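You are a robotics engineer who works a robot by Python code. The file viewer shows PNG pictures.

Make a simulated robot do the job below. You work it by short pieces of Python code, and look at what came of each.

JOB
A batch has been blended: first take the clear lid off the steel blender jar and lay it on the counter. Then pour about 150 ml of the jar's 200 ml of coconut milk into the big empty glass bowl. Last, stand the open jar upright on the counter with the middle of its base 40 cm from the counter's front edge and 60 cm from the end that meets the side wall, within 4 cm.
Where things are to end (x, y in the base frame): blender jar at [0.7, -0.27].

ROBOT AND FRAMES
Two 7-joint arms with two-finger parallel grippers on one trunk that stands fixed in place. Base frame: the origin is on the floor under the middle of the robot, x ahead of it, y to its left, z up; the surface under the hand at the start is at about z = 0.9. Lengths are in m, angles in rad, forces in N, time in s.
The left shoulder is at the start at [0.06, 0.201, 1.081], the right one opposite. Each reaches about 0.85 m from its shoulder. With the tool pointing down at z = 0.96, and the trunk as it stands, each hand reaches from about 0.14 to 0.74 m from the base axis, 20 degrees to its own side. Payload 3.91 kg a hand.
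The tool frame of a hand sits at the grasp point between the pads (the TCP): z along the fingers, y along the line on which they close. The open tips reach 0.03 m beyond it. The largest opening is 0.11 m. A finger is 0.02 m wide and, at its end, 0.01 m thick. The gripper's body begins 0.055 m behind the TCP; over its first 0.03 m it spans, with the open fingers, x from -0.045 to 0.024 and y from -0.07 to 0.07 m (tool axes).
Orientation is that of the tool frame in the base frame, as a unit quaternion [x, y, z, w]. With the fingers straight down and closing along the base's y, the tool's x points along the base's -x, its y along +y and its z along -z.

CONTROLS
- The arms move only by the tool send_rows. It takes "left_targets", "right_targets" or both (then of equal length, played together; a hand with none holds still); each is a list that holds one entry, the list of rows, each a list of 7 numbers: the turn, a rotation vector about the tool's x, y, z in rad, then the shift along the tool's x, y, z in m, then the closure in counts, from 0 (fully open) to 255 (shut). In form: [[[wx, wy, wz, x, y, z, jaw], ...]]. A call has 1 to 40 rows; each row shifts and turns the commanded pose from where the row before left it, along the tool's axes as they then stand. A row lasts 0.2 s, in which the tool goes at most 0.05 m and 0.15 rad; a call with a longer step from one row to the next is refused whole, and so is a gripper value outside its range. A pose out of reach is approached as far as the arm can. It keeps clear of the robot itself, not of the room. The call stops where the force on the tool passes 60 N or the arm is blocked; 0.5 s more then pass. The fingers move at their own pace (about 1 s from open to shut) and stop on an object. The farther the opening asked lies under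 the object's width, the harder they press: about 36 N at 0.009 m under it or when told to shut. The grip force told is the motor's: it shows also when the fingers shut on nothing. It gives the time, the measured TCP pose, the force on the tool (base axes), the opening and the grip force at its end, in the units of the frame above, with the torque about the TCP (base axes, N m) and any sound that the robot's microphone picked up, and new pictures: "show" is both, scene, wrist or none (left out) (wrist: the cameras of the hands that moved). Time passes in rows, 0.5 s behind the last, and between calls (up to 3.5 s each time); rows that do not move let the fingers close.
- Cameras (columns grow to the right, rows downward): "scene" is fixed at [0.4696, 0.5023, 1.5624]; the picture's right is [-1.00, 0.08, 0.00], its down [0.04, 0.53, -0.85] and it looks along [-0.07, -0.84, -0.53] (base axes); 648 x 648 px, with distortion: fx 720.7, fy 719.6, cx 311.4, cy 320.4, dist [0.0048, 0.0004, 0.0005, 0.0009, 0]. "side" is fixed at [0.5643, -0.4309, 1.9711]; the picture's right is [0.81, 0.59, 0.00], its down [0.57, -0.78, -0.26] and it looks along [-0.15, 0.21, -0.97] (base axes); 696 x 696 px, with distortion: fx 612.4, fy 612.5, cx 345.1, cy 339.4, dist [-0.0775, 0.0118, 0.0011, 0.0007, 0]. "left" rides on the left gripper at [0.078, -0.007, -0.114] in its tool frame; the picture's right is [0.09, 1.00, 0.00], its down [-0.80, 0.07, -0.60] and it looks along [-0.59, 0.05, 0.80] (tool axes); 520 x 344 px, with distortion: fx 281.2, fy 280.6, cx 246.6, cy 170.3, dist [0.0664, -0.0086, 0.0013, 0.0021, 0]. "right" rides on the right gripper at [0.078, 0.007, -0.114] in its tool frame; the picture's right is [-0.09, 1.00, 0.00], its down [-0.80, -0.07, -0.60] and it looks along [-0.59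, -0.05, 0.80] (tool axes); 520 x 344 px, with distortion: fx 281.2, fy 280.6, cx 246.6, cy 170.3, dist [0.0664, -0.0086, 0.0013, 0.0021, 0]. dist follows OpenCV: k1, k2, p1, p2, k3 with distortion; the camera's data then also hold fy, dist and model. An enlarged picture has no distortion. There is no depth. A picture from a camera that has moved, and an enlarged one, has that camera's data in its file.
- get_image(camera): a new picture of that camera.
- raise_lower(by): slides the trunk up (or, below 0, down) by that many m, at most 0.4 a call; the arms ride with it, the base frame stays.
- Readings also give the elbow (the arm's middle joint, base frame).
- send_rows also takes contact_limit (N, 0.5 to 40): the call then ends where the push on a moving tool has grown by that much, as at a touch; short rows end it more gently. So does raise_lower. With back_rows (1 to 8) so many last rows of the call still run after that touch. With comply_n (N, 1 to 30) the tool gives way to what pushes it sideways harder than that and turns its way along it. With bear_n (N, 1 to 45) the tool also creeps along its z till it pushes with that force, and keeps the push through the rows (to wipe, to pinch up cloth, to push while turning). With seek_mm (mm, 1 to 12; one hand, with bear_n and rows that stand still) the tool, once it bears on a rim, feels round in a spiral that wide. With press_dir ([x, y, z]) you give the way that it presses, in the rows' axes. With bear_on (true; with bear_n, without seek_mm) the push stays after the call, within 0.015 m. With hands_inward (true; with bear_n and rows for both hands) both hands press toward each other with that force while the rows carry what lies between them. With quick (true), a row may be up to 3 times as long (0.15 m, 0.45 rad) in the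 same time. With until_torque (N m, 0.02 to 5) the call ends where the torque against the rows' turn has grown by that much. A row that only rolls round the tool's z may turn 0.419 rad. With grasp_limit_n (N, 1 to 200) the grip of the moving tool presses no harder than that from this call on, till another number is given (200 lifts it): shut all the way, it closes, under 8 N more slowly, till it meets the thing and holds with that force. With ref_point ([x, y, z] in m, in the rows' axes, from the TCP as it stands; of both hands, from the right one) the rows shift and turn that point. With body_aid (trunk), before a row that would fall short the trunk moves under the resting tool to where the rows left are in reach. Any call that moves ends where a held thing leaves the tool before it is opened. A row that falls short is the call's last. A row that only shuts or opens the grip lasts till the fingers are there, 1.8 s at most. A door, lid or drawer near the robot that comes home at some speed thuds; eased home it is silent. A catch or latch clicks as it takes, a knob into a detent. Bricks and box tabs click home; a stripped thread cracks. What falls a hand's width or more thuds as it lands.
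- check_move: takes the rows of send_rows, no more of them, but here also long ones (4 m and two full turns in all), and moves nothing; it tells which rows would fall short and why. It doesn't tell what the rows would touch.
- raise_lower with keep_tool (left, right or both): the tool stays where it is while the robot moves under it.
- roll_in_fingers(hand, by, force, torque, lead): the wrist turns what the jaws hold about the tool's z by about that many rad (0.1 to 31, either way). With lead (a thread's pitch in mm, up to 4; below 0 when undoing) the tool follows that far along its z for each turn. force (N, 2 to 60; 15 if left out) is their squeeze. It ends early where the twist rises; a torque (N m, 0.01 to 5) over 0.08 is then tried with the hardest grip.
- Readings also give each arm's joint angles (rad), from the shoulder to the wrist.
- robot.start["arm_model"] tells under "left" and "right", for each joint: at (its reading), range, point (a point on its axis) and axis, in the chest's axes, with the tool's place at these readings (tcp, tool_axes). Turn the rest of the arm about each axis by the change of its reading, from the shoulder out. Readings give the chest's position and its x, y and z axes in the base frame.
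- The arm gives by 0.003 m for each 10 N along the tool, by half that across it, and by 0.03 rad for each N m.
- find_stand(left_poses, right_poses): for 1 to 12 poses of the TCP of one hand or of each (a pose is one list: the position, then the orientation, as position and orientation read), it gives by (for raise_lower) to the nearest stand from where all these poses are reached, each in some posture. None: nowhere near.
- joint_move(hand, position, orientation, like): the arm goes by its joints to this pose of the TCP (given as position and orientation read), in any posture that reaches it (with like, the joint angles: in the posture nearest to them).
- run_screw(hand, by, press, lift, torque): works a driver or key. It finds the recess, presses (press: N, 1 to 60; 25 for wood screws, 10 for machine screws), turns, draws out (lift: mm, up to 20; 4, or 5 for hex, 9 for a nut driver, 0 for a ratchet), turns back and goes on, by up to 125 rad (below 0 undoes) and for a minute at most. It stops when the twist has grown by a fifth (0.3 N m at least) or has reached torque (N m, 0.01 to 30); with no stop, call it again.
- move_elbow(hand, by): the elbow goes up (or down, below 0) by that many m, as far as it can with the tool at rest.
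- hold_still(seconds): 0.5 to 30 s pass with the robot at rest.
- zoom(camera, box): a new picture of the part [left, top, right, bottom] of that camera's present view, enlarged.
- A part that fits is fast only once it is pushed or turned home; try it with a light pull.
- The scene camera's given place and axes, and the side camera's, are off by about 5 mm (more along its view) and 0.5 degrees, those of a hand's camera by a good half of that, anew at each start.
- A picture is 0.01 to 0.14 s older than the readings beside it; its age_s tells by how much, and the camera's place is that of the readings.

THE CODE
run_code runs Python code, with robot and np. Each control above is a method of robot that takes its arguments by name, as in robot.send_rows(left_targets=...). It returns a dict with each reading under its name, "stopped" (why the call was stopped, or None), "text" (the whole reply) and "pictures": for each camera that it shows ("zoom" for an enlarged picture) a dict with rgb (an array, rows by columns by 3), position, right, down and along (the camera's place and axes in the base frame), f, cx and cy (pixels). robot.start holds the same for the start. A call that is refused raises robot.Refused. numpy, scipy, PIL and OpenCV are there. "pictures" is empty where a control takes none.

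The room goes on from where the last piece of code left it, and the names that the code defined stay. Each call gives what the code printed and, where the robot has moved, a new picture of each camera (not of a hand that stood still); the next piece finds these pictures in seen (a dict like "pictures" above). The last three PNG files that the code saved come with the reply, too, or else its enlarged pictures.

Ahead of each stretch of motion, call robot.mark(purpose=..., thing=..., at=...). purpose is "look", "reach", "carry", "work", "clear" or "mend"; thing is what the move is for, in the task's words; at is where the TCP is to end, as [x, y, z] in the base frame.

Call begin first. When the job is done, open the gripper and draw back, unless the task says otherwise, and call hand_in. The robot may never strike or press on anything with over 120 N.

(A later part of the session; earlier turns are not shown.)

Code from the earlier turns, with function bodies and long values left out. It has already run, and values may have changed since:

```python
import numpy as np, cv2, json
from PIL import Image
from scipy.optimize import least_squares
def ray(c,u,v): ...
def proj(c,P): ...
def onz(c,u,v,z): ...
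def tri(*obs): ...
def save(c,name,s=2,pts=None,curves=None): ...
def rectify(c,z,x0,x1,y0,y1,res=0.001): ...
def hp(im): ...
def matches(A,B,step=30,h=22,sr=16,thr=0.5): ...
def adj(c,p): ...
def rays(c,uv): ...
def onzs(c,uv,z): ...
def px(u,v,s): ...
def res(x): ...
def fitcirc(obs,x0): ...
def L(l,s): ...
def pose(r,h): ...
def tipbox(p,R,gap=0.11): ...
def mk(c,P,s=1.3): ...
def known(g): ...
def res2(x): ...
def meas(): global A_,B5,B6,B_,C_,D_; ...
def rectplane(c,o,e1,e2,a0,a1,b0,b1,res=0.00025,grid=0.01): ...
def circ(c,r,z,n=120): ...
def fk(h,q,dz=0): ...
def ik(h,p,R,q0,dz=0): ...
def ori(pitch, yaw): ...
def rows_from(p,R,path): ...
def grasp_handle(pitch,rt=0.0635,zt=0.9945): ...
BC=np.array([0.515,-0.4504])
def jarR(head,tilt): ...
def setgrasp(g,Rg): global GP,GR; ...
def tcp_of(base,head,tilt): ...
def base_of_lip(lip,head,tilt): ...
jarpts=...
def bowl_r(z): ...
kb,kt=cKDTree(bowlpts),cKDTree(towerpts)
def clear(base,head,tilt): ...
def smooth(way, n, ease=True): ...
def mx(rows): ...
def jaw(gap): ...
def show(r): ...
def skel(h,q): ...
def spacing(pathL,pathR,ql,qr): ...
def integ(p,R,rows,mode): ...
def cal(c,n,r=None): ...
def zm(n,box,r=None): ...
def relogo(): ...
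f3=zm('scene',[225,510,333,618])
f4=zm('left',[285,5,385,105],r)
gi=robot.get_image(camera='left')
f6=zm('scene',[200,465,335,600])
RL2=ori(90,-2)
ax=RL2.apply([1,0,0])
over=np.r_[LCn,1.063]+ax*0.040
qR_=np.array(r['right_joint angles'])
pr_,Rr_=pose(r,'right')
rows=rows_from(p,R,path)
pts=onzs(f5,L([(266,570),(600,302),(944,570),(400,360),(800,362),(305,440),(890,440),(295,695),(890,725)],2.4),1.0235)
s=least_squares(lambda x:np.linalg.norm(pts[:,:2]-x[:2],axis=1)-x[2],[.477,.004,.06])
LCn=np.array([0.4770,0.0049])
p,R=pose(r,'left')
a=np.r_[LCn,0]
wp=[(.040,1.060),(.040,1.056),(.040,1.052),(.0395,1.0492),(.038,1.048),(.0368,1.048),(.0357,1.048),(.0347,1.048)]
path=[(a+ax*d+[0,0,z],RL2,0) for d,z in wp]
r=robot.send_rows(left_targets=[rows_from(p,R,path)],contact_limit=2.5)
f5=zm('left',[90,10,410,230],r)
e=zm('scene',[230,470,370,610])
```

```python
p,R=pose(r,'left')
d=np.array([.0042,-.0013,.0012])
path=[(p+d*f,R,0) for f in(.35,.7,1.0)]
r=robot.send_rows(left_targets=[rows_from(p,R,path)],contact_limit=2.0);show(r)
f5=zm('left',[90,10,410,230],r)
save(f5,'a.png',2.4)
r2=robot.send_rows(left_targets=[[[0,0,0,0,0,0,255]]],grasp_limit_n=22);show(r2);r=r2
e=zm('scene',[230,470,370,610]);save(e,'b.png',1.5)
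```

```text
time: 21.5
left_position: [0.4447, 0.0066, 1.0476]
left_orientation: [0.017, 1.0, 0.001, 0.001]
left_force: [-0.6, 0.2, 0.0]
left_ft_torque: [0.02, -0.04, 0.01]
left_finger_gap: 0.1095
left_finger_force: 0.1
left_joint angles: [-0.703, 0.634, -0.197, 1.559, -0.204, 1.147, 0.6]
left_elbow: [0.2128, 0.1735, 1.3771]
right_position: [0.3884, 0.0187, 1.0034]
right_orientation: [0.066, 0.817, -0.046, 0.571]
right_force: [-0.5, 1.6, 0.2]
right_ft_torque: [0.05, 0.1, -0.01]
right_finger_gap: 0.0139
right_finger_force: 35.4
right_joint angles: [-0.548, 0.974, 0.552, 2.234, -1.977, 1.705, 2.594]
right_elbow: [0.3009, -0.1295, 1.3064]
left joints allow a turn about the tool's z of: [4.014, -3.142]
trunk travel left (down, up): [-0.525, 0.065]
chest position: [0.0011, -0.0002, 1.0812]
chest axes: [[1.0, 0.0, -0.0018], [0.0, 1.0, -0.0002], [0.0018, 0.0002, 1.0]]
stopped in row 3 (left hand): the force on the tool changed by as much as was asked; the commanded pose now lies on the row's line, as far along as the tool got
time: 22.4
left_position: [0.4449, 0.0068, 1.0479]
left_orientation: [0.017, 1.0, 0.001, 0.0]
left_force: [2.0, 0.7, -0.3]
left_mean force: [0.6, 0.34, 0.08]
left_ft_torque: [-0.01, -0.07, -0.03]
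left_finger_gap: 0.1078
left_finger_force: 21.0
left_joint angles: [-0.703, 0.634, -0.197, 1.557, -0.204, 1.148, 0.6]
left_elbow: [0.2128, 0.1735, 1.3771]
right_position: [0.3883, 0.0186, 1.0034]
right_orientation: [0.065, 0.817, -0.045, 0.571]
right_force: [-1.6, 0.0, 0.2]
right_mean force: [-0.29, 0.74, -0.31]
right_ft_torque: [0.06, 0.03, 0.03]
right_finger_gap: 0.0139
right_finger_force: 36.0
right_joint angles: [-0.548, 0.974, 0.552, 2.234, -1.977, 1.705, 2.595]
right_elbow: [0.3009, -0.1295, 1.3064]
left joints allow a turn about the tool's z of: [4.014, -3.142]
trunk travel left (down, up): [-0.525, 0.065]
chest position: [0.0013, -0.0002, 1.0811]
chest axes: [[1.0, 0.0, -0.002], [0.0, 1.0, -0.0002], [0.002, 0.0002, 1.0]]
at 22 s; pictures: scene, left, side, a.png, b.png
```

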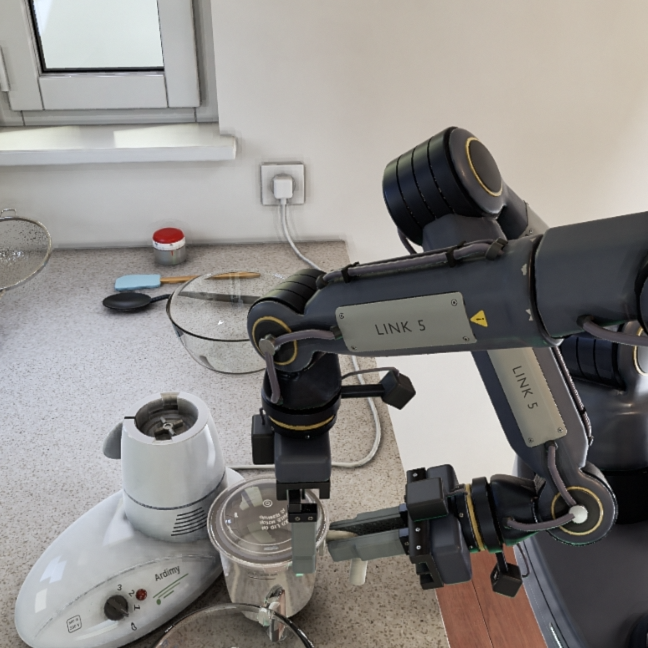

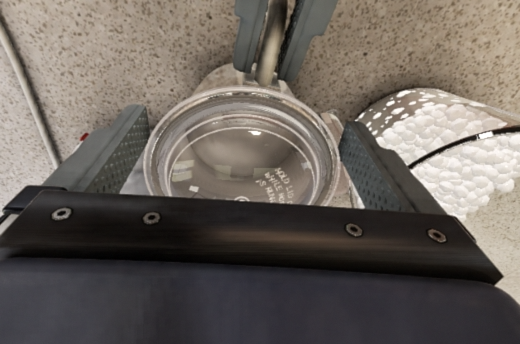

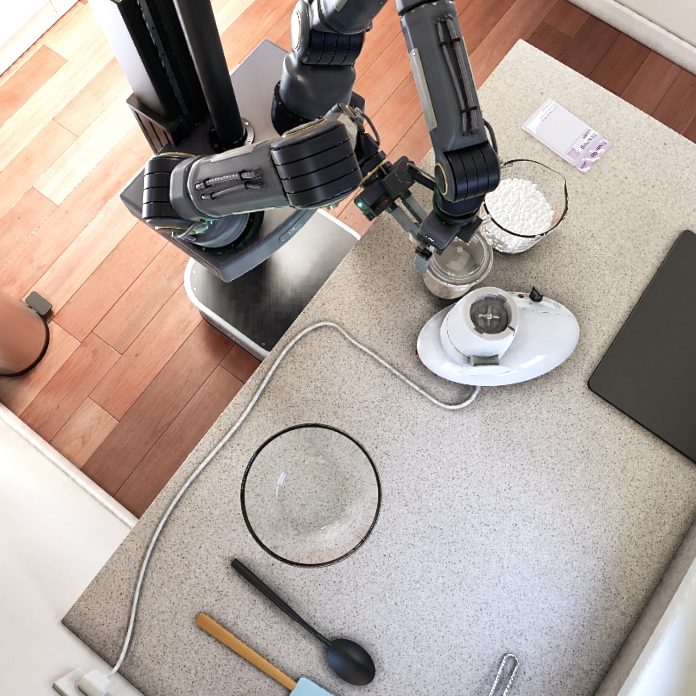

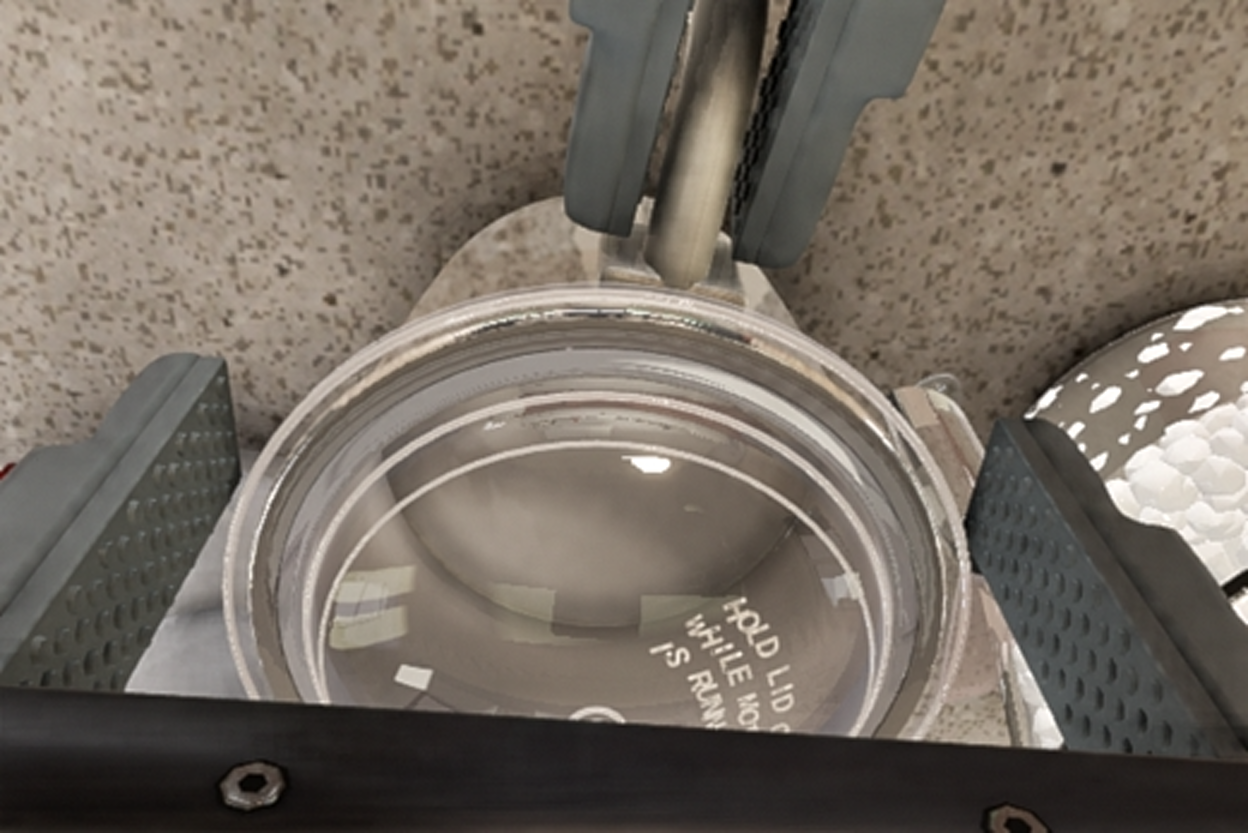

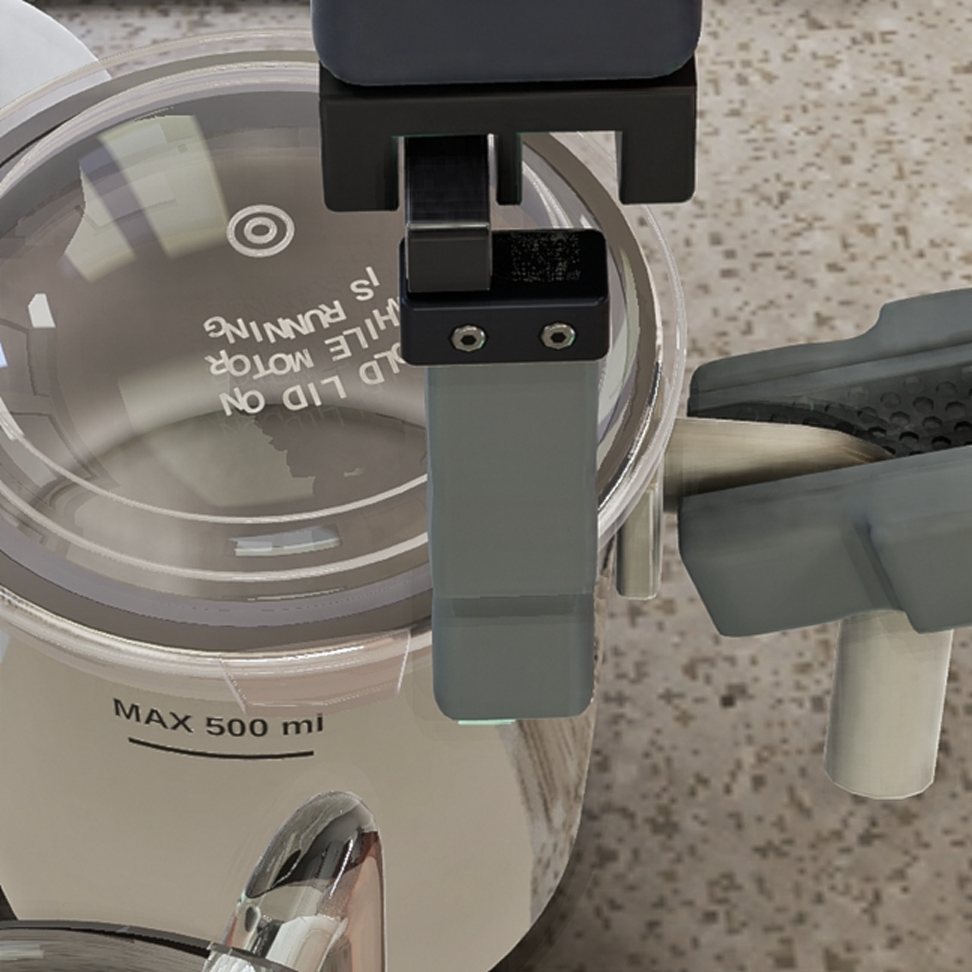

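```python
rows=[[0,0,0,0,0,-d,255] for d in(.001,.002,.002,.002,.001)]
robot.mark(purpose='work',thing='clear lid (take it off the jar)',at=[0.445,0.007,1.075])
r=robot.send_rows(left_targets=[rows],contact_limit=15);show(r)
e=zm('scene',[190,450,370,630]);save(e,'b.png',1.5)
```

```text
time: 23.7
left_position: [0.4449, 0.0044, 1.054]
left_orientation: [0.016, 1.0, 0.001, -0.001]
left_force: [0.8, 1.5, -0.1]
left_ft_torque: [0.02, -0.04, 0.04]
left_finger_gap: 0.1078
left_finger_force: 21.0
left_joint angles: [-0.709, 0.627, -0.195, 1.545, -0.204, 1.171, 0.602]
left_elbow: [0.2124, 0.175, 1.3813]
right_position: [0.3888, 0.0199, 1.0047]
right_orientation: [0.066, 0.817, -0.046, 0.571]
right_force: [-1.9, -0.5, 0.6]
right_ft_torque: [0.05, 0.08, -0.03]
right_finger_gap: 0.0139
right_finger_force: 35.9
right_joint angles: [-0.548, 0.974, 0.552, 2.234, -1.976, 1.705, 2.595]
right_elbow: [0.3009, -0.1295, 1.3064]
left joints allow a turn about the tool's z of: [4.014, -3.142]
trunk travel left (down, up): [-0.525, 0.065]
chest position: [0.0009, -0.0001, 1.0812]
chest axes: [[1.0, 0.0, -0.0017], [0.0, 1.0, -0.0003], [0.0017, 0.0003, 1.0]]
heard: pop
at 24 s; pictures: scene, left, side, b.png
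```

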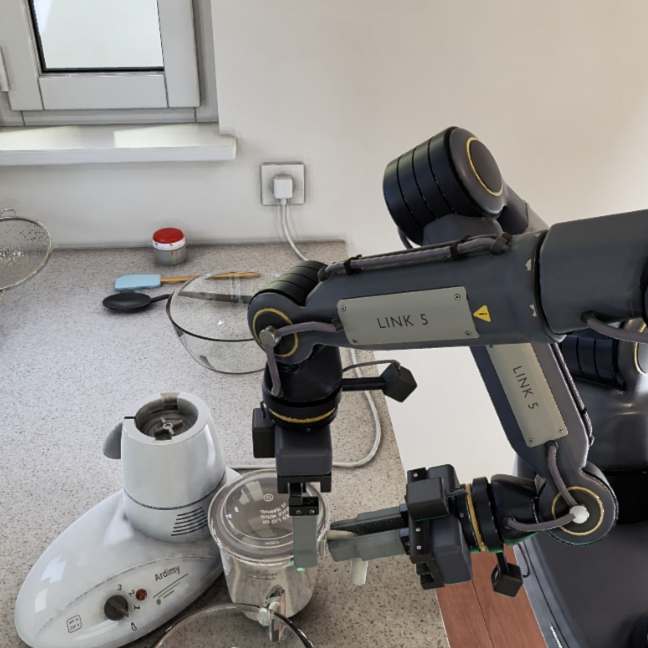

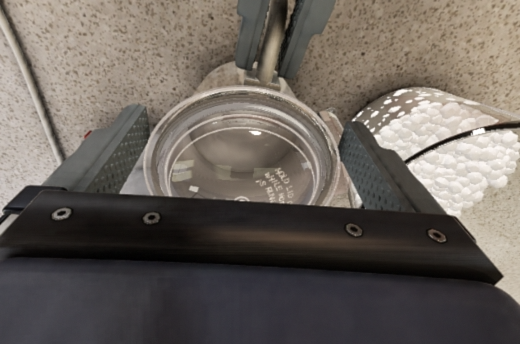

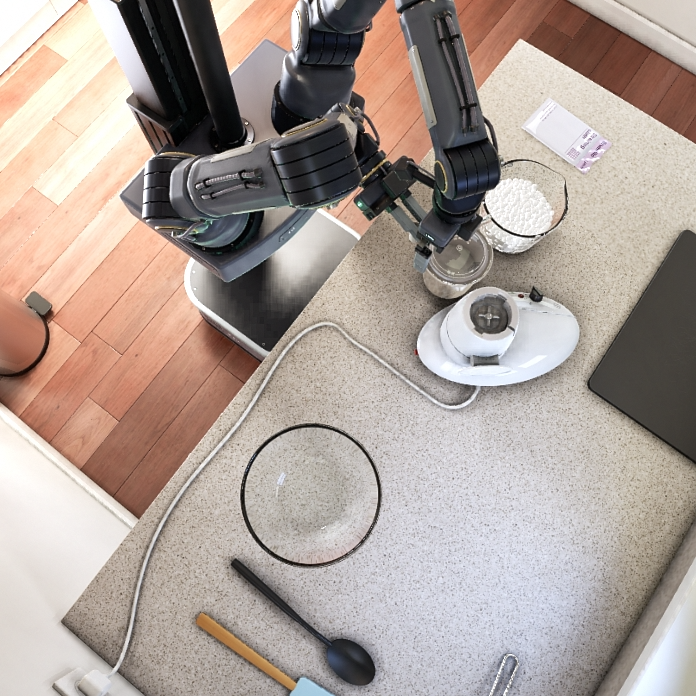

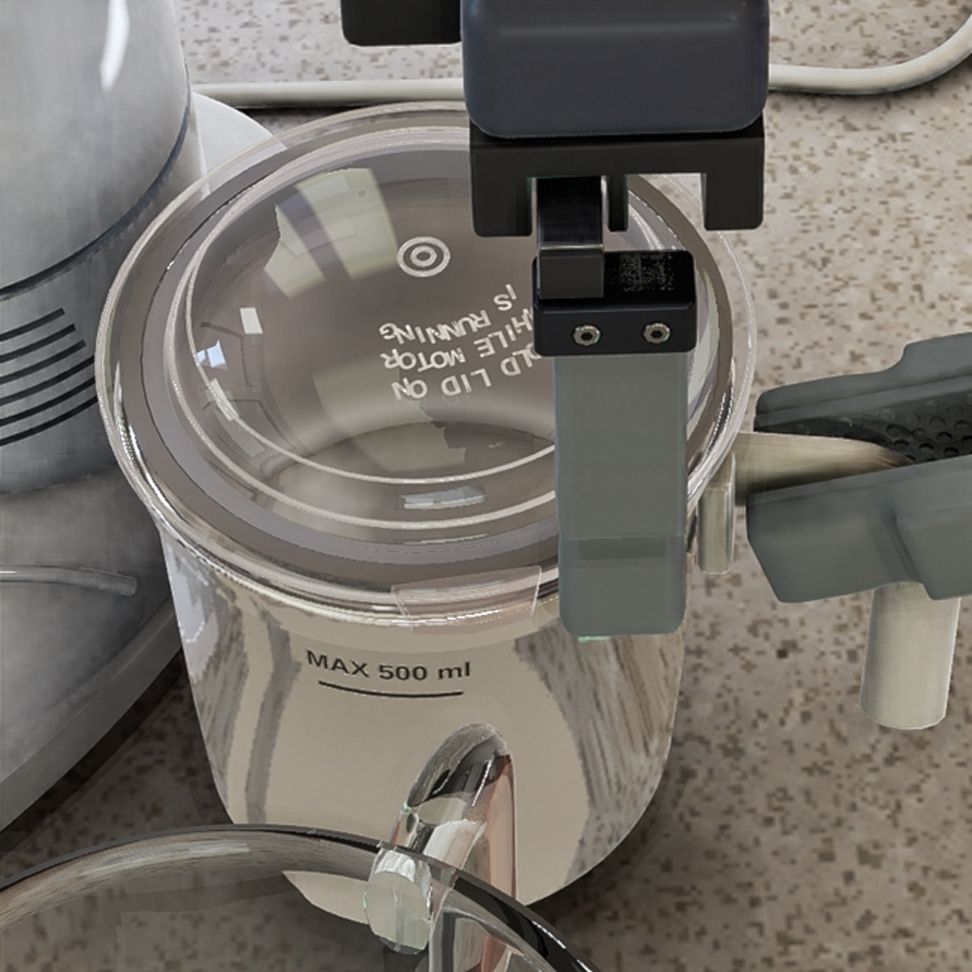

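```python
p,R=pose(r,'left')
RL3=ori(90,-2)
spot=np.array([0.3595,0.284,0.950])
way=[(p,R,255),(p+[0,.0008,.018],R,255),(p+[-.004,.02,.04],RL3,255),(np.array([.405,.14,1.097]),RL3,255),(np.array([.365,.262,1.06]),RL3,255),(np.array([.3595,.284,.99]),RL3,255),(spot,RL3,255)]
path=smooth(way,22)
rows=rows_from(p,R,path);print(mx(rows));print([x[0].round(3).tolist() for x in path])
robot.mark(purpose='carry',thing='clear lid (to the counter)',at=[0.36,0.284,0.935])
r=robot.send_rows(left_targets=[rows]);show(r)
```

```text
(np.float64(0.031), np.float64(0.003))
[[0.445, 0.004, 1.055], [0.445, 0.004, 1.06], [0.445, 0.005, 1.069], [0.444, 0.01, 1.083], [0.44, 0.027, 1.094], [0.435, 0.047, 1.095], [0.427, 0.073, 1.096], [0.418, 0.1, 1.097], [0.409, 0.127, 1.097], [0.401, 0.153, 1.097], [0.392, 0.181, 1.093], [0.382, 0.209, 1.086], [0.374, 0.235, 1.077], [0.367, 0.255, 1.066], [0.364, 0.267, 1.052], [0.361, 0.278, 1.027], [0.36, 0.283, 1.0], [0.36, 0.284, 0.98], [0.36, 0.284, 0.965], [0.36, 0.284, 0.956], [0.36, 0.284, 0.951], [0.36, 0.284, 0.95]]
time: 28.6
left_position: [0.3614, 0.2852, 0.9524]
left_orientation: [0.017, 1.0, -0.001, -0.001]
left_force: [0.3, 0.7, -0.2]
left_ft_torque: [-0.04, -0.01, 0.02]
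left_finger_gap: 0.1078
left_finger_force: 21.5
left_joint angles: [-0.223, 0.286, -0.454, 2.115, -0.335, 0.721, 0.003]
left_elbow: [0.1546, 0.2937, 1.3905]
right_position: [0.3891, 0.0202, 1.0047]
right_orientation: [0.066, 0.817, -0.047, 0.57]
right_force: [0.2, -0.7, 0.4]
right_ft_torque: [0.01, 0.04, -0.1]
right_finger_gap: 0.0139
right_finger_force: 35.6
right_joint angles: [-0.548, 0.974, 0.552, 2.232, -1.976, 1.705, 2.594]
right_elbow: [0.3009, -0.1295, 1.3064]
left joints allow a turn about the tool's z of: [3.142, -4.189]
trunk travel left (down, up): [-0.525, 0.065]
chest position: [0.0014, 0.0006, 1.0805]
chest axes: [[1.0, 0.0, -0.0015], [0.0, 1.0, -0.0007], [0.0015, 0.0007, 1.0]]
at 29 s; pictures: scene, left, side
```

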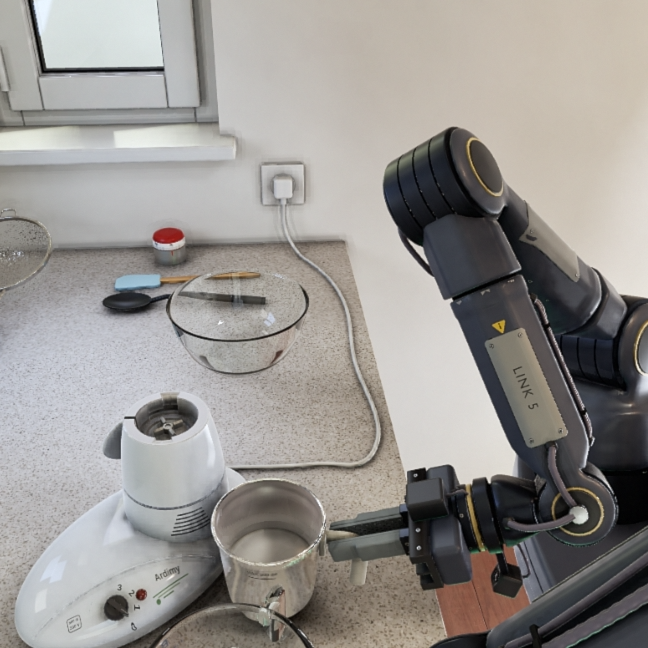

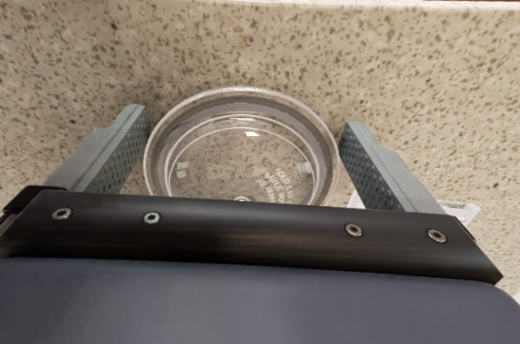

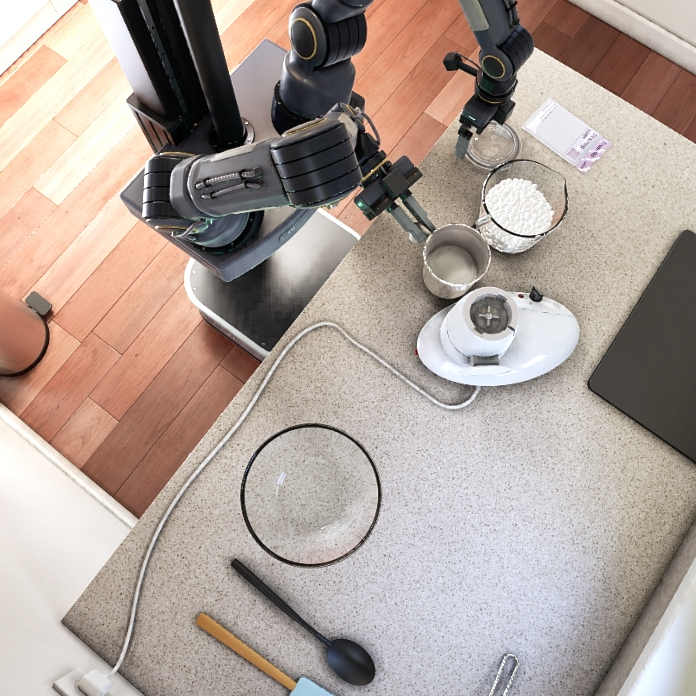

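```python
rows=[[0,0,0,0,0,d,255] for d in(.004,.004,.003,.002,.002,.002,.0015,.0015,.0015,.0015,.0015,.0015)]
r=robot.send_rows(left_targets=[rows],contact_limit=2.0);show(r)
e=zm('side',[430,80,560,210]);save(e,'a.png',1.2)
```

```text
time: 31.1
left_position: [0.3597, 0.287, 0.9322]
left_orientation: [0.017, 1.0, 0.0, -0.001]
left_force: [0.0, 0.0, 0.1]
left_ft_torque: [0.02, 0.02, -0.02]
left_finger_gap: 0.1078
left_finger_force: 20.8
left_joint angles: [-0.194, 0.34, -0.452, 2.133, -0.328, 0.646, -0.005]
left_elbow: [0.1755, 0.2912, 1.3892]
right_position: [0.3892, 0.0202, 1.0048]
right_orientation: [0.067, 0.818, -0.048, 0.57]
right_force: [0.4, -0.2, 0.1]
right_ft_torque: [0.04, -0.04, 0.0]
right_finger_gap: 0.0139
right_finger_force: 36.6
right_joint angles: [-0.548, 0.974, 0.552, 2.232, -1.974, 1.705, 2.594]
right_elbow: [0.3009, -0.1295, 1.3064]
left joints allow a turn about the tool's z of: [3.316, -4.189]
trunk travel left (down, up): [-0.525, 0.065]
chest position: [0.0016, 0.0007, 1.0805]
chest axes: [[1.0, 0.0, -0.0016], [0.0, 1.0, -0.0008], [0.0016, 0.0008, 1.0]]
stopped in row 10 (left hand): the force on the tool changed by as much as was asked; the commanded pose now lies on the row's line, as far along as the tool got
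at 31 s; pictures: scene, left, side, a.png
```

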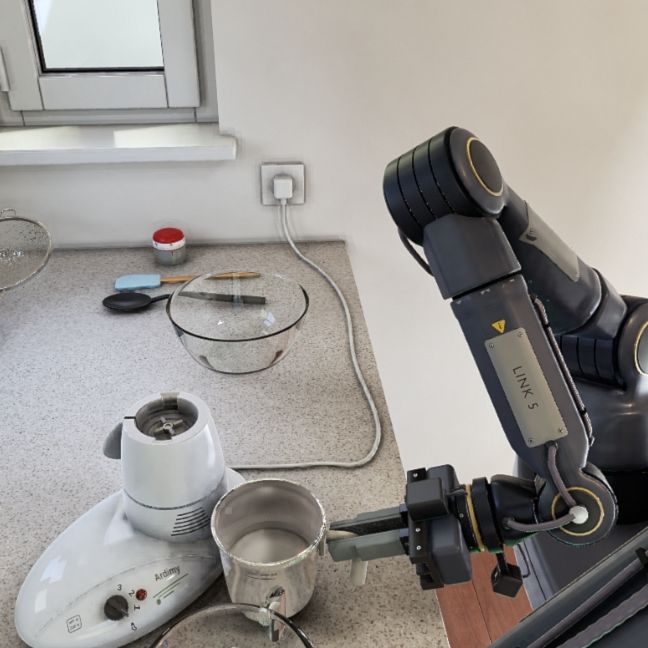

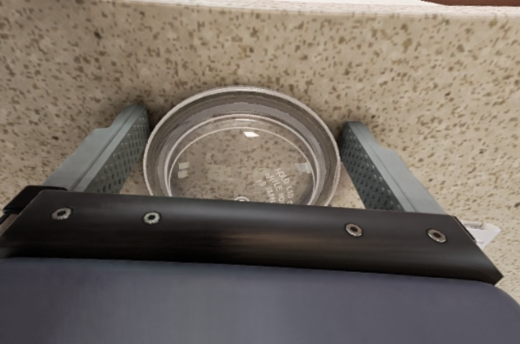

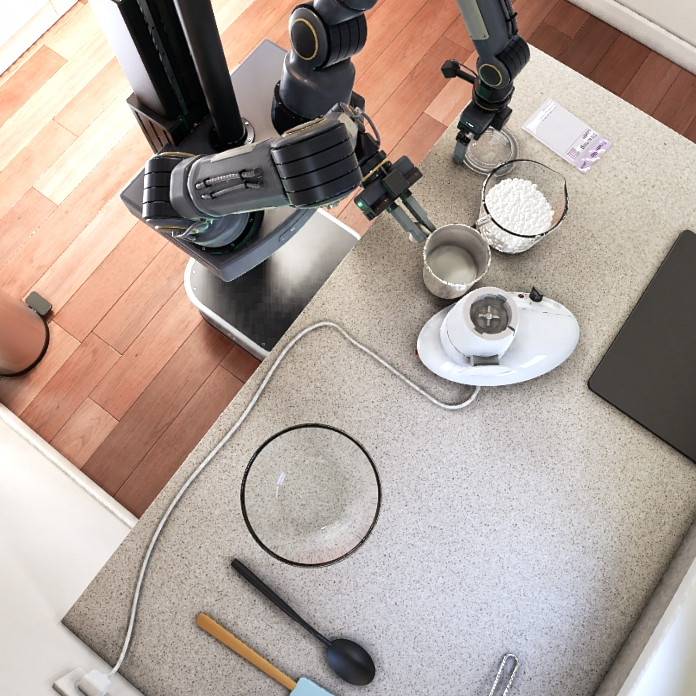

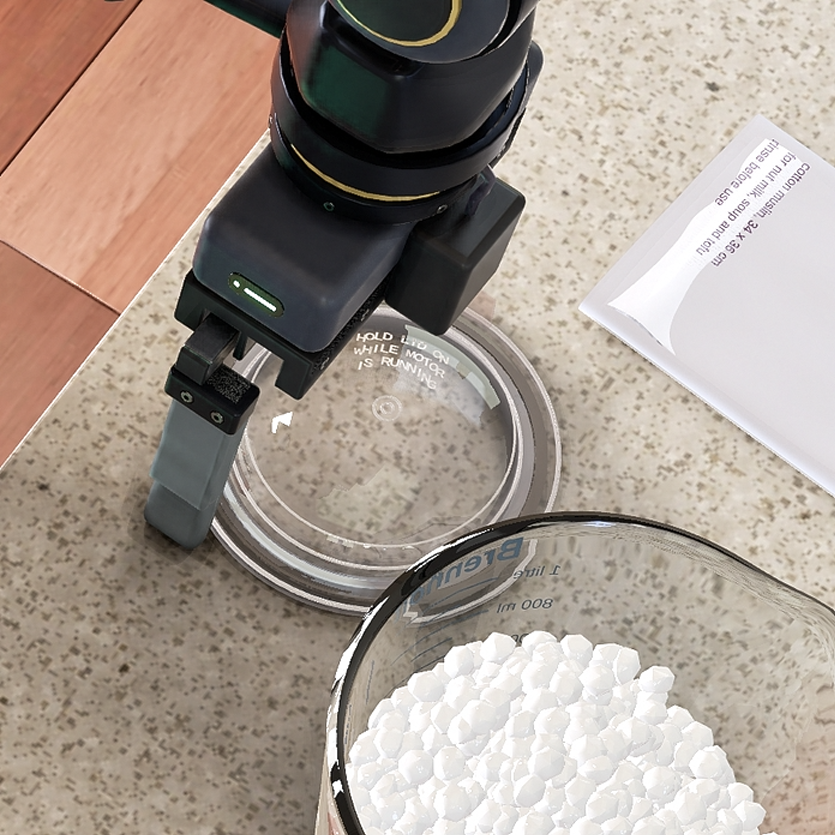

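```python
p,R=pose(r,'left')
park=np.array([0.32,0.31,1.07])
path=[(p,R,0),(p,R,0)]+smooth([(p,R,0),(p+[-.009,0,.005],R,0),(p+[-.02,.002,.04],R,0),(park,R,0)],11)
robot.mark(purpose='clear',thing='clear lid',at=park.tolist())
r=robot.send_rows(left_targets=[rows_from(p,R,path)]);show(r)
m1=zm('scene',[200,465,340,605]);m2=zm('side',[400,205,516,321])
save(m1,'a.png',1.5);save(m2,'b.png',1.4)
```

```text
time: 34.7
left_position: [0.3189, 0.3078, 1.07]
left_orientation: [0.017, 1.0, -0.001, -0.001]
left_force: [0.0, 0.8, 0.1]
left_ft_torque: [-0.01, 0.01, 0.01]
left_finger_gap: 0.1098
left_finger_force: 0.0
left_joint angles: [-0.314, -0.096, -0.408, 2.042, -0.421, 1.187, 0.031]
left_elbow: [0.0286, 0.3256, 1.395]
right_position: [0.3893, 0.0202, 1.0047]
right_orientation: [0.067, 0.818, -0.047, 0.57]
right_force: [0.3, -0.7, -0.6]
right_ft_torque: [0.03, -0.04, -0.03]
right_finger_gap: 0.0139
right_finger_force: 36.1
right_joint angles: [-0.546, 0.974, 0.552, 2.232, -1.976, 1.703, 2.594]
right_elbow: [0.3009, -0.1295, 1.3064]
left joints allow a turn about the tool's z of: [2.967, -2.967]
trunk travel left (down, up): [-0.525, 0.065]
chest position: [0.0013, 0.0008, 1.0805]
chest axes: [[1.0, 0.0, -0.0013], [0.0, 1.0, -0.0009], [0.0013, 0.0009, 1.0]]
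at 35 s; pictures: scene, left, side, a.png, b.png
```

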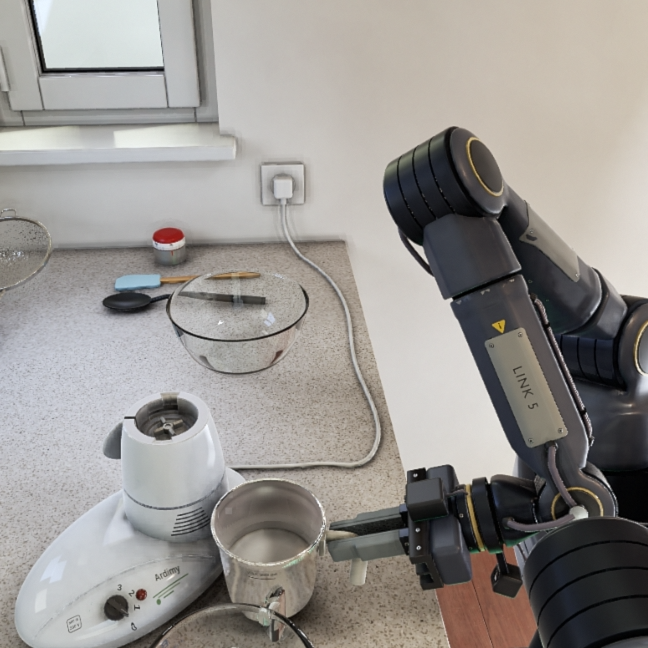

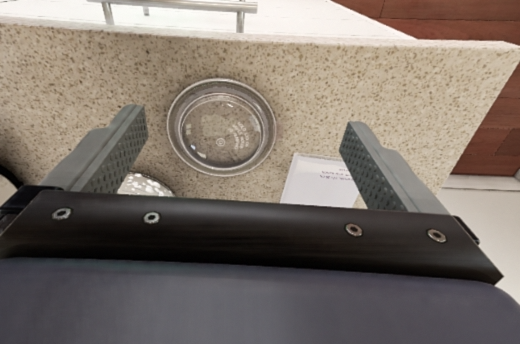

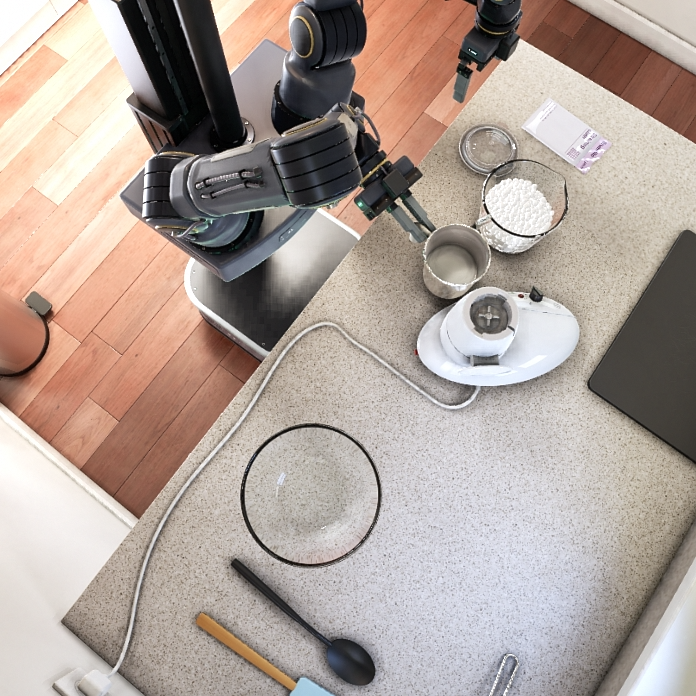

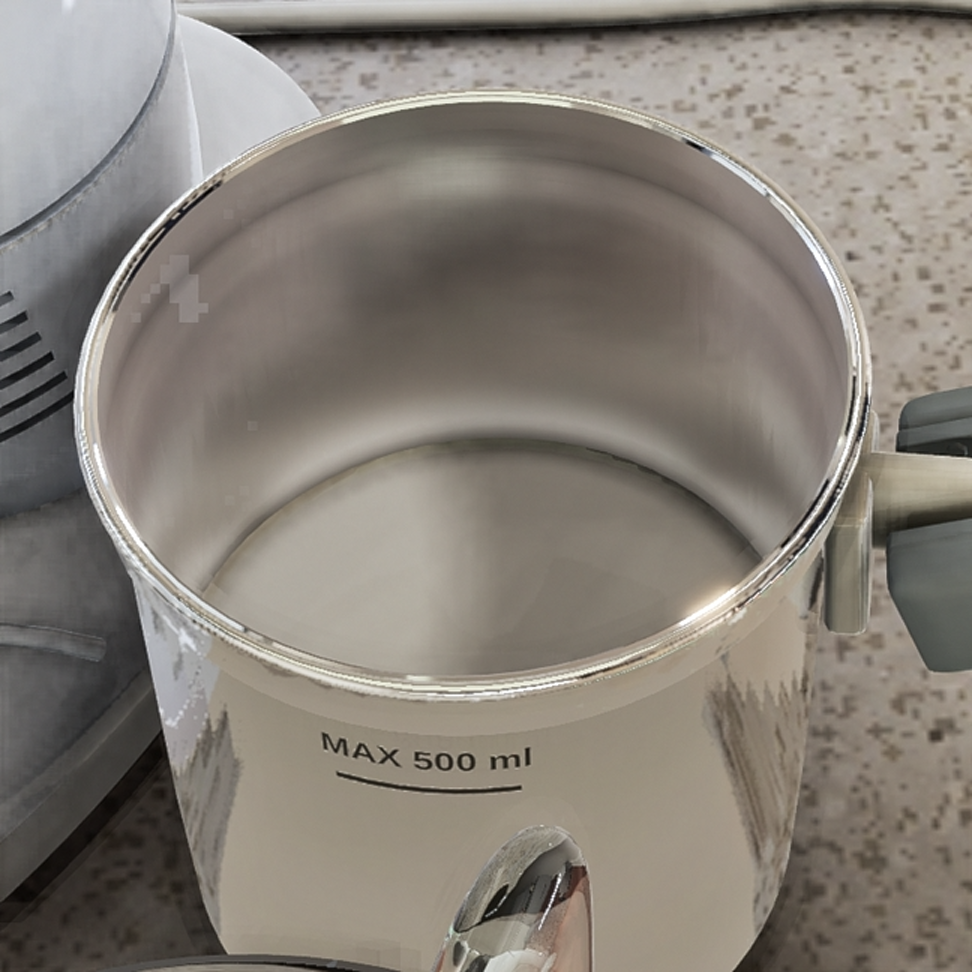

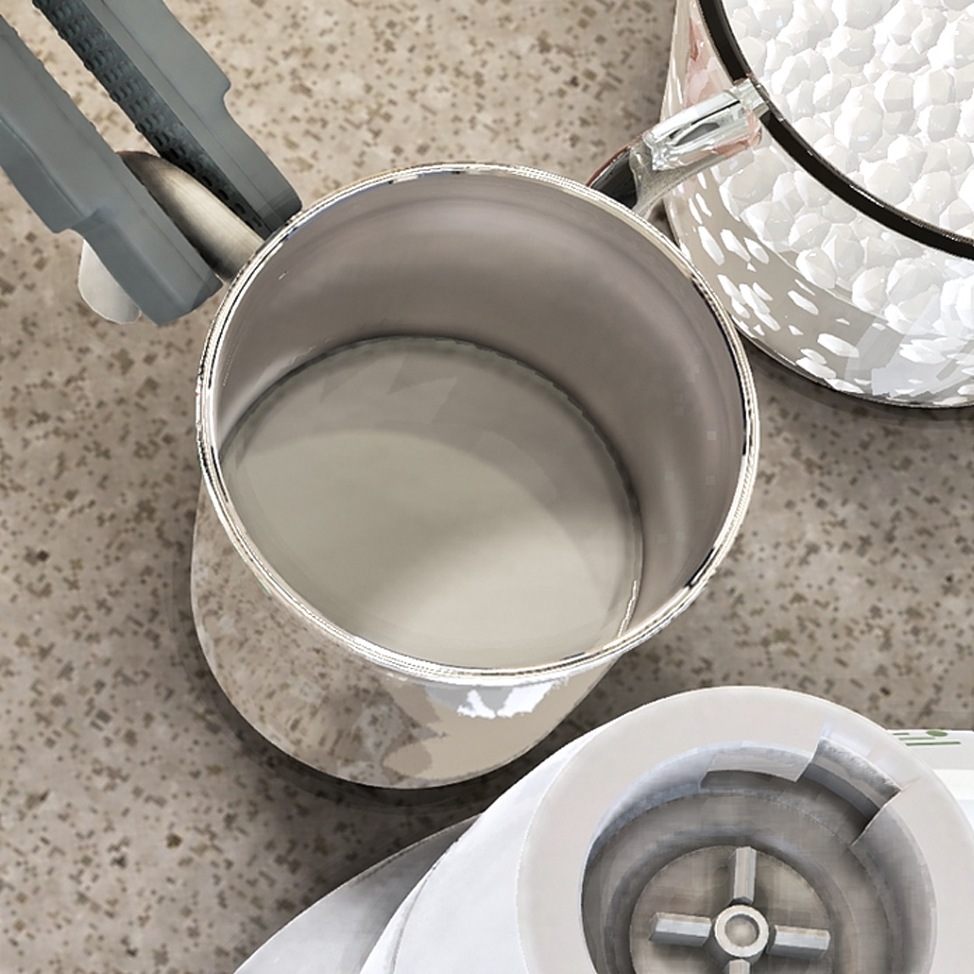

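```python
rim=fitcirc([(m1,L([(75,410),(480,89),(874,390),(480,699),(200,183),(760,172),(230,640),(730,615)],1.5)),(m2,L([(196,410),(480,162),(761,425),(480,682),(280,228),(680,240)],1.4))],[.477,.004,1.02,.056]);print('rim outer',rim)
rim_i=fitcirc([(m1,L([(98,410),(480,105),(850,390),(480,677)],1.5)),(m2,L([(213,410),(480,176),(744,425),(480,668)],1.4))],[.477,.004,1.02,.056]);print('rim inner',rim_i)
lev=fitcirc([(m1,L([(205,588),(300,492),(400,449),(490,438),(600,452),(700,500),(762,555)],1.5)),(m2,L([(222,450),(280,378),(410,335),(520,360),(600,432),(642,540),(625,630)],1.4))],[.477,.004,.96,.047]);print('level',lev)
JC2=rim[0][:2]
# wall radius from the outline in the scene picture
def rad_at(c,uv,ax=JC2):
    o,d=ray(c,*uv);n=np.array([-d[1],d[0]])/np.hypot(d[0],d[1]);t=((ax-o[:2])@d[:2])/(d[:2]@d[:2]);return round(abs((ax-o[:2])@n),4),round(o[2]+t*d[2],4)
for uv in[(137,600),(160,720),(182,830),(215,925),(818,620),(800,780),(790,880)]:print(rad_at(m1,px(*uv,1.5)))
o,d=ray(m1,*px(450,791,1.5))
for t in np.arange(.6,.9,.0002):
    P=o+d*t
    if np.linalg.norm(P[:2]-JC2)<.0505:print('max line',P);break
cur=[circ(JC2,rr,z) for rr,z in[(.045,.923),(.0445,.926),(.047,.955),(.051,1.005)]]
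save(m2,'b.png',1.4,curves=cur)
m3=zm('right',[165,0,335,120],r);save(m3,'a.png',2.2,curves=cur)
```

```text
rim outer (array([0.4777, 0.0033, 1.0223, 0.0563]), 0.00087)
rim inner (array([0.4778, 0.003 , 1.0219, 0.0531]), 0.00078)
level (array([0.4779, 0.0029, 0.9566, 0.0468]), 0.0005)
(np.float64(0.0493), np.float64(0.9855))
(np.float64(0.0477), np.float64(0.9589))
(np.float64(0.046), np.float64(0.9336))
(np.float64(0.0424), np.float64(0.9101))
(np.float64(0.0499), np.float64(0.9714))
(np.float64(0.0473), np.float64(0.9353))
(np.float64(0.0459), np.float64(0.9117))
max line [0.48205849 0.05355933 0.99630898]
at 35 s; pictures: b.png, a.png
```

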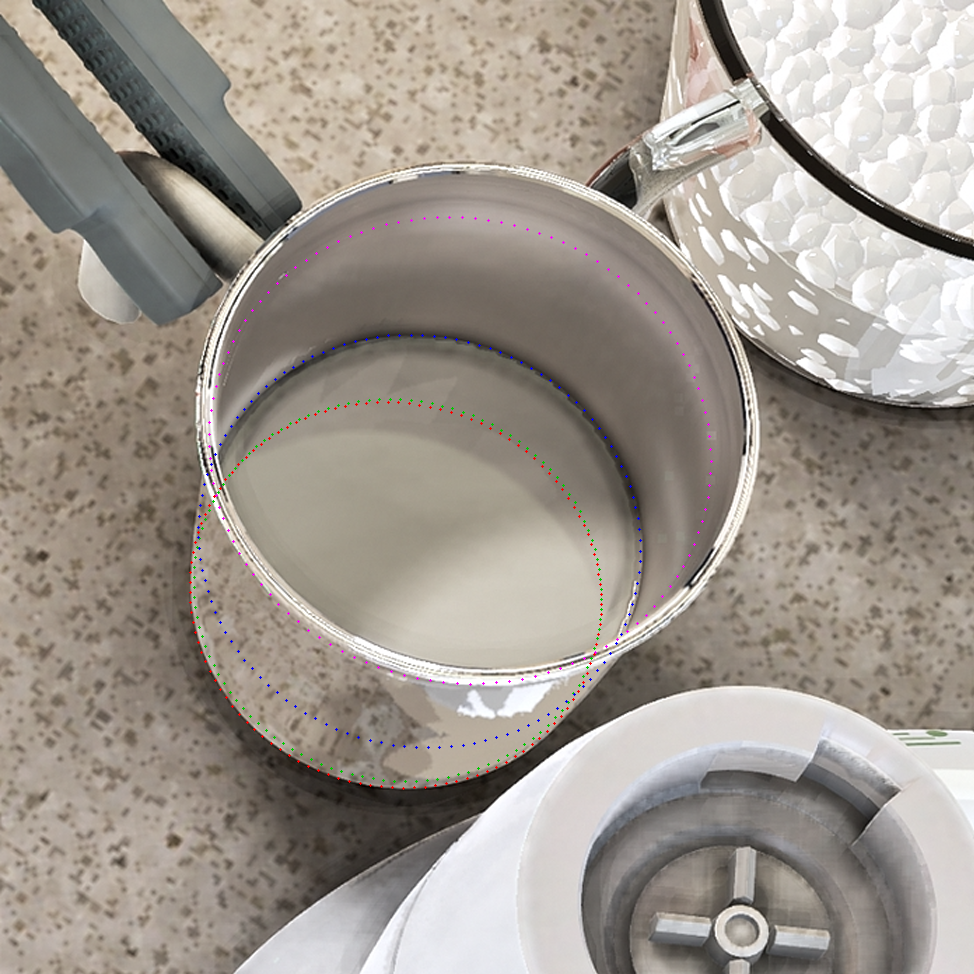

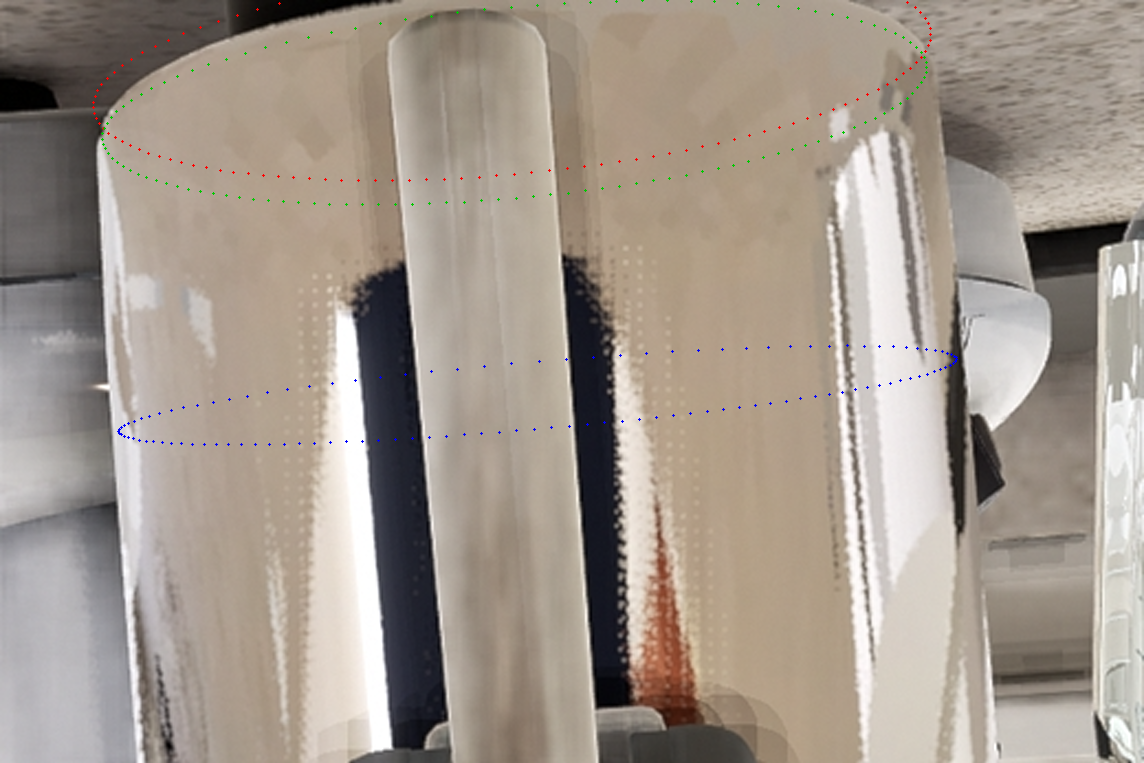

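```python
zz=np.linspace(0,.096,481)
profA=np.interp(zz,[0,.0303,.079,.084,.096],[.0448,.0468,.0502,.053,.0533])
profB=np.interp(zz,[0,.096],[.0448,.0533]);profC=np.interp(zz,[0,.096],[.0448,.0512])
def held(th,pr,head=0.0):
    t=np.radians(th);h=zz*np.cos(t)-pr*np.sin(t);lev=h.max()+head if th>80 else h[-1]+head
    x0=np.clip((zz*np.cos(t)-lev)/np.sin(t)/pr,-1,1)
    return np.trapezoid(pr**2*(np.arccos(x0)-x0*np.sqrt(1-x0**2)),zz)*1e6
for th in(45,50,52,54,56,58,60,62,64,66,68,70,71,72,73,74,76,78):print(th,[round(held(th,p_)) for p_ in(profA,profB,profC)],round(held(th,profA,.002)))
gp,gR=pose(r,'right')
JC=np.array([0.4777,0.0033]);setgrasp(gp,gR);print(GP,GR.as_euler('zyx',degrees=True),(GR*ori(20,0).inv()).as_rotvec(degrees=True))
def clear(base,head,tilt):
    P=np.array(base)+jarR(head,tilt).apply(jarpts);return round(float(kb.query(P)[0].min()),3),round(float(kt.query(P)[0].min()),3)
jarpts=np.vstack([circ([0,0],rr,z,48) for rr,z in[(.04,0),(.04,.008),(.04,.016),(.04,.022)]+[(np.interp(z,[.024,.104,.11,.121],[.046,.051,.054,.0565]),z) for z in np.linspace(.024,.121,18)]])
H=-35;u=np.array([np.cos(np.radians(H)),np.sin(np.radians(H)),0]);B3=np.r_[BC,0]
for d in(-.02,-.01,0,.01):
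    o=[]
    for t in(20,30,40,50,55,60,65,70,75):
        for z in np.arange(1.2,.95,-.002):
            if clear(base_of_lip(B3+u*d+[0,0,z],H,t),H,t)[0]<.016:break
        o.append(round(z+.002,3))
    print(d,o)
```

```text
45 [300, 309, 313] 321
50 [239, 247, 253] 259
52 [216, 223, 230] 235
54 [194, 201, 208] 213
56 [173, 180, 187] 192
58 [154, 160, 167] 171
60 [135, 141, 149] 152
62 [118, 124, 131] 134
64 [102, 107, 114] 117
66 [86, 91, 99] 101
68 [72, 77, 84] 86
70 [59, 63, 70] 72
71 [53, 57, 64] 65
72 [47, 51, 57] 59
73 [41, 45, 51] 53
74 [36, 39, 46] 47
76 [26, 29, 35] 36
78 [17, 20, 25] 26
[-0.08998927  0.00144982  0.10331713] [ 178.51403621   69.73563611 -178.6352886 ] [-0.03047432  0.25823305  0.51454921]
-0.02 [np.float64(1.122), np.float64(1.114), np.float64(1.104), np.float64(1.078), np.float64(1.068), np.float64(1.06), np.float64(1.052), np.float64(1.044), np.float64(1.034)]
-0.01 [np.float64(1.12), np.float64(1.11), np.float64(1.102), np.float64(1.086), np.float64(1.072), np.float64(1.06), np.float64(1.052), np.float64(1.046), np.float64(1.036)]
0 [np.float64(1.116), np.float64(1.106), np.float64(1.098), np.float64(1.086), np.float64(1.078), np.float64(1.066), np.float64(1.054), np.float64(1.044), np.float64(1.034)]
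0.01 [np.float64(1.112), np.float64(1.102), np.float64(1.092), np.float64(1.082), np.float64(1.076), np.float64(1.068), np.float64(1.058), np.float64(1.048), np.float64(1.036)]
at 35 s; pictures: none, as the robot has not moved
```

```python
before=robot.get_image(camera='right')['pictures']['right']['rgb'].copy()
p,R=pose(r,'right')
up=p+[-.006,0,.05]
path=smooth([(p,R,255),(p+[-.001,0,.015],R,255),(up,R,255)],8)
robot.mark(purpose='carry',thing='blender jar (to the bowl)',at=up.round(3).tolist())
r=robot.send_rows(right_targets=[rows_from(p,R,path)+[[0,0,0,0,0,0,255]]*5]);show(r)
after=robot.get_image(camera='right')['pictures']['right']['rgb']
Image.fromarray(cv2.resize(np.hstack([before[:210,140:360],after[:210,140:360]]),None,fx=3,fy=3,interpolation=cv2.INTER_CUBIC)).save('a.png')
def jarpose(r):
    p,R=pose(r,'right');Rj=R*GR.inv();return p-Rj.apply(GP),Rj
def jcur(r,l=[(.0563,.1213),(.0455,.024),(.034,0)]):
    b,Rj=jarpose(r);return [b+Rj.apply(circ([0,0],rr,z)) for rr,z in l]
e=zm('scene',[180,410,400,630]);save(e,'b.png',1.5,curves=jcur(r))
```

```text
time: 38.0
left_position: [0.3194, 0.3087, 1.0698]
left_orientation: [0.017, 1.0, -0.001, -0.002]
left_force: [-0.6, -0.2, -0.4]
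left_mean force: [-0.05, 0.38, 0.11]
left_ft_torque: [0.03, 0.03, 0.0]
left_finger_gap: 0.1098
left_finger_force: 0.1
left_joint angles: [-0.314, -0.094, -0.41, 2.044, -0.421, 1.183, 0.031]
left_elbow: [0.0312, 0.3247, 1.3969]
right_position: [0.3818, 0.0182, 1.0529]
right_orientation: [0.067, 0.817, -0.048, 0.571]
right_force: [1.2, -0.6, -5.0]
right_mean force: [0.02, -0.27, -5.71]
right_ft_torque: [0.06, 0.43, 0.0]
right_finger_gap: 0.014
right_finger_force: 35.7
right_joint angles: [-0.552, 0.82, 0.63, 2.229, -1.871, 1.674, 2.468]
right_elbow: [0.2711, -0.1593, 1.3425]
right joints allow a turn about the tool's z of: [0.698, -5.411]
trunk travel left (down, up): [-0.525, 0.065]
chest position: [0.0013, 0.0007, 1.0805]
chest axes: [[1.0, 0.0, -0.0014], [0.0, 1.0, -0.0008], [0.0014, 0.0008, 1.0]]
at 38 s; pictures: scene, right, side, a.png, b.png
```

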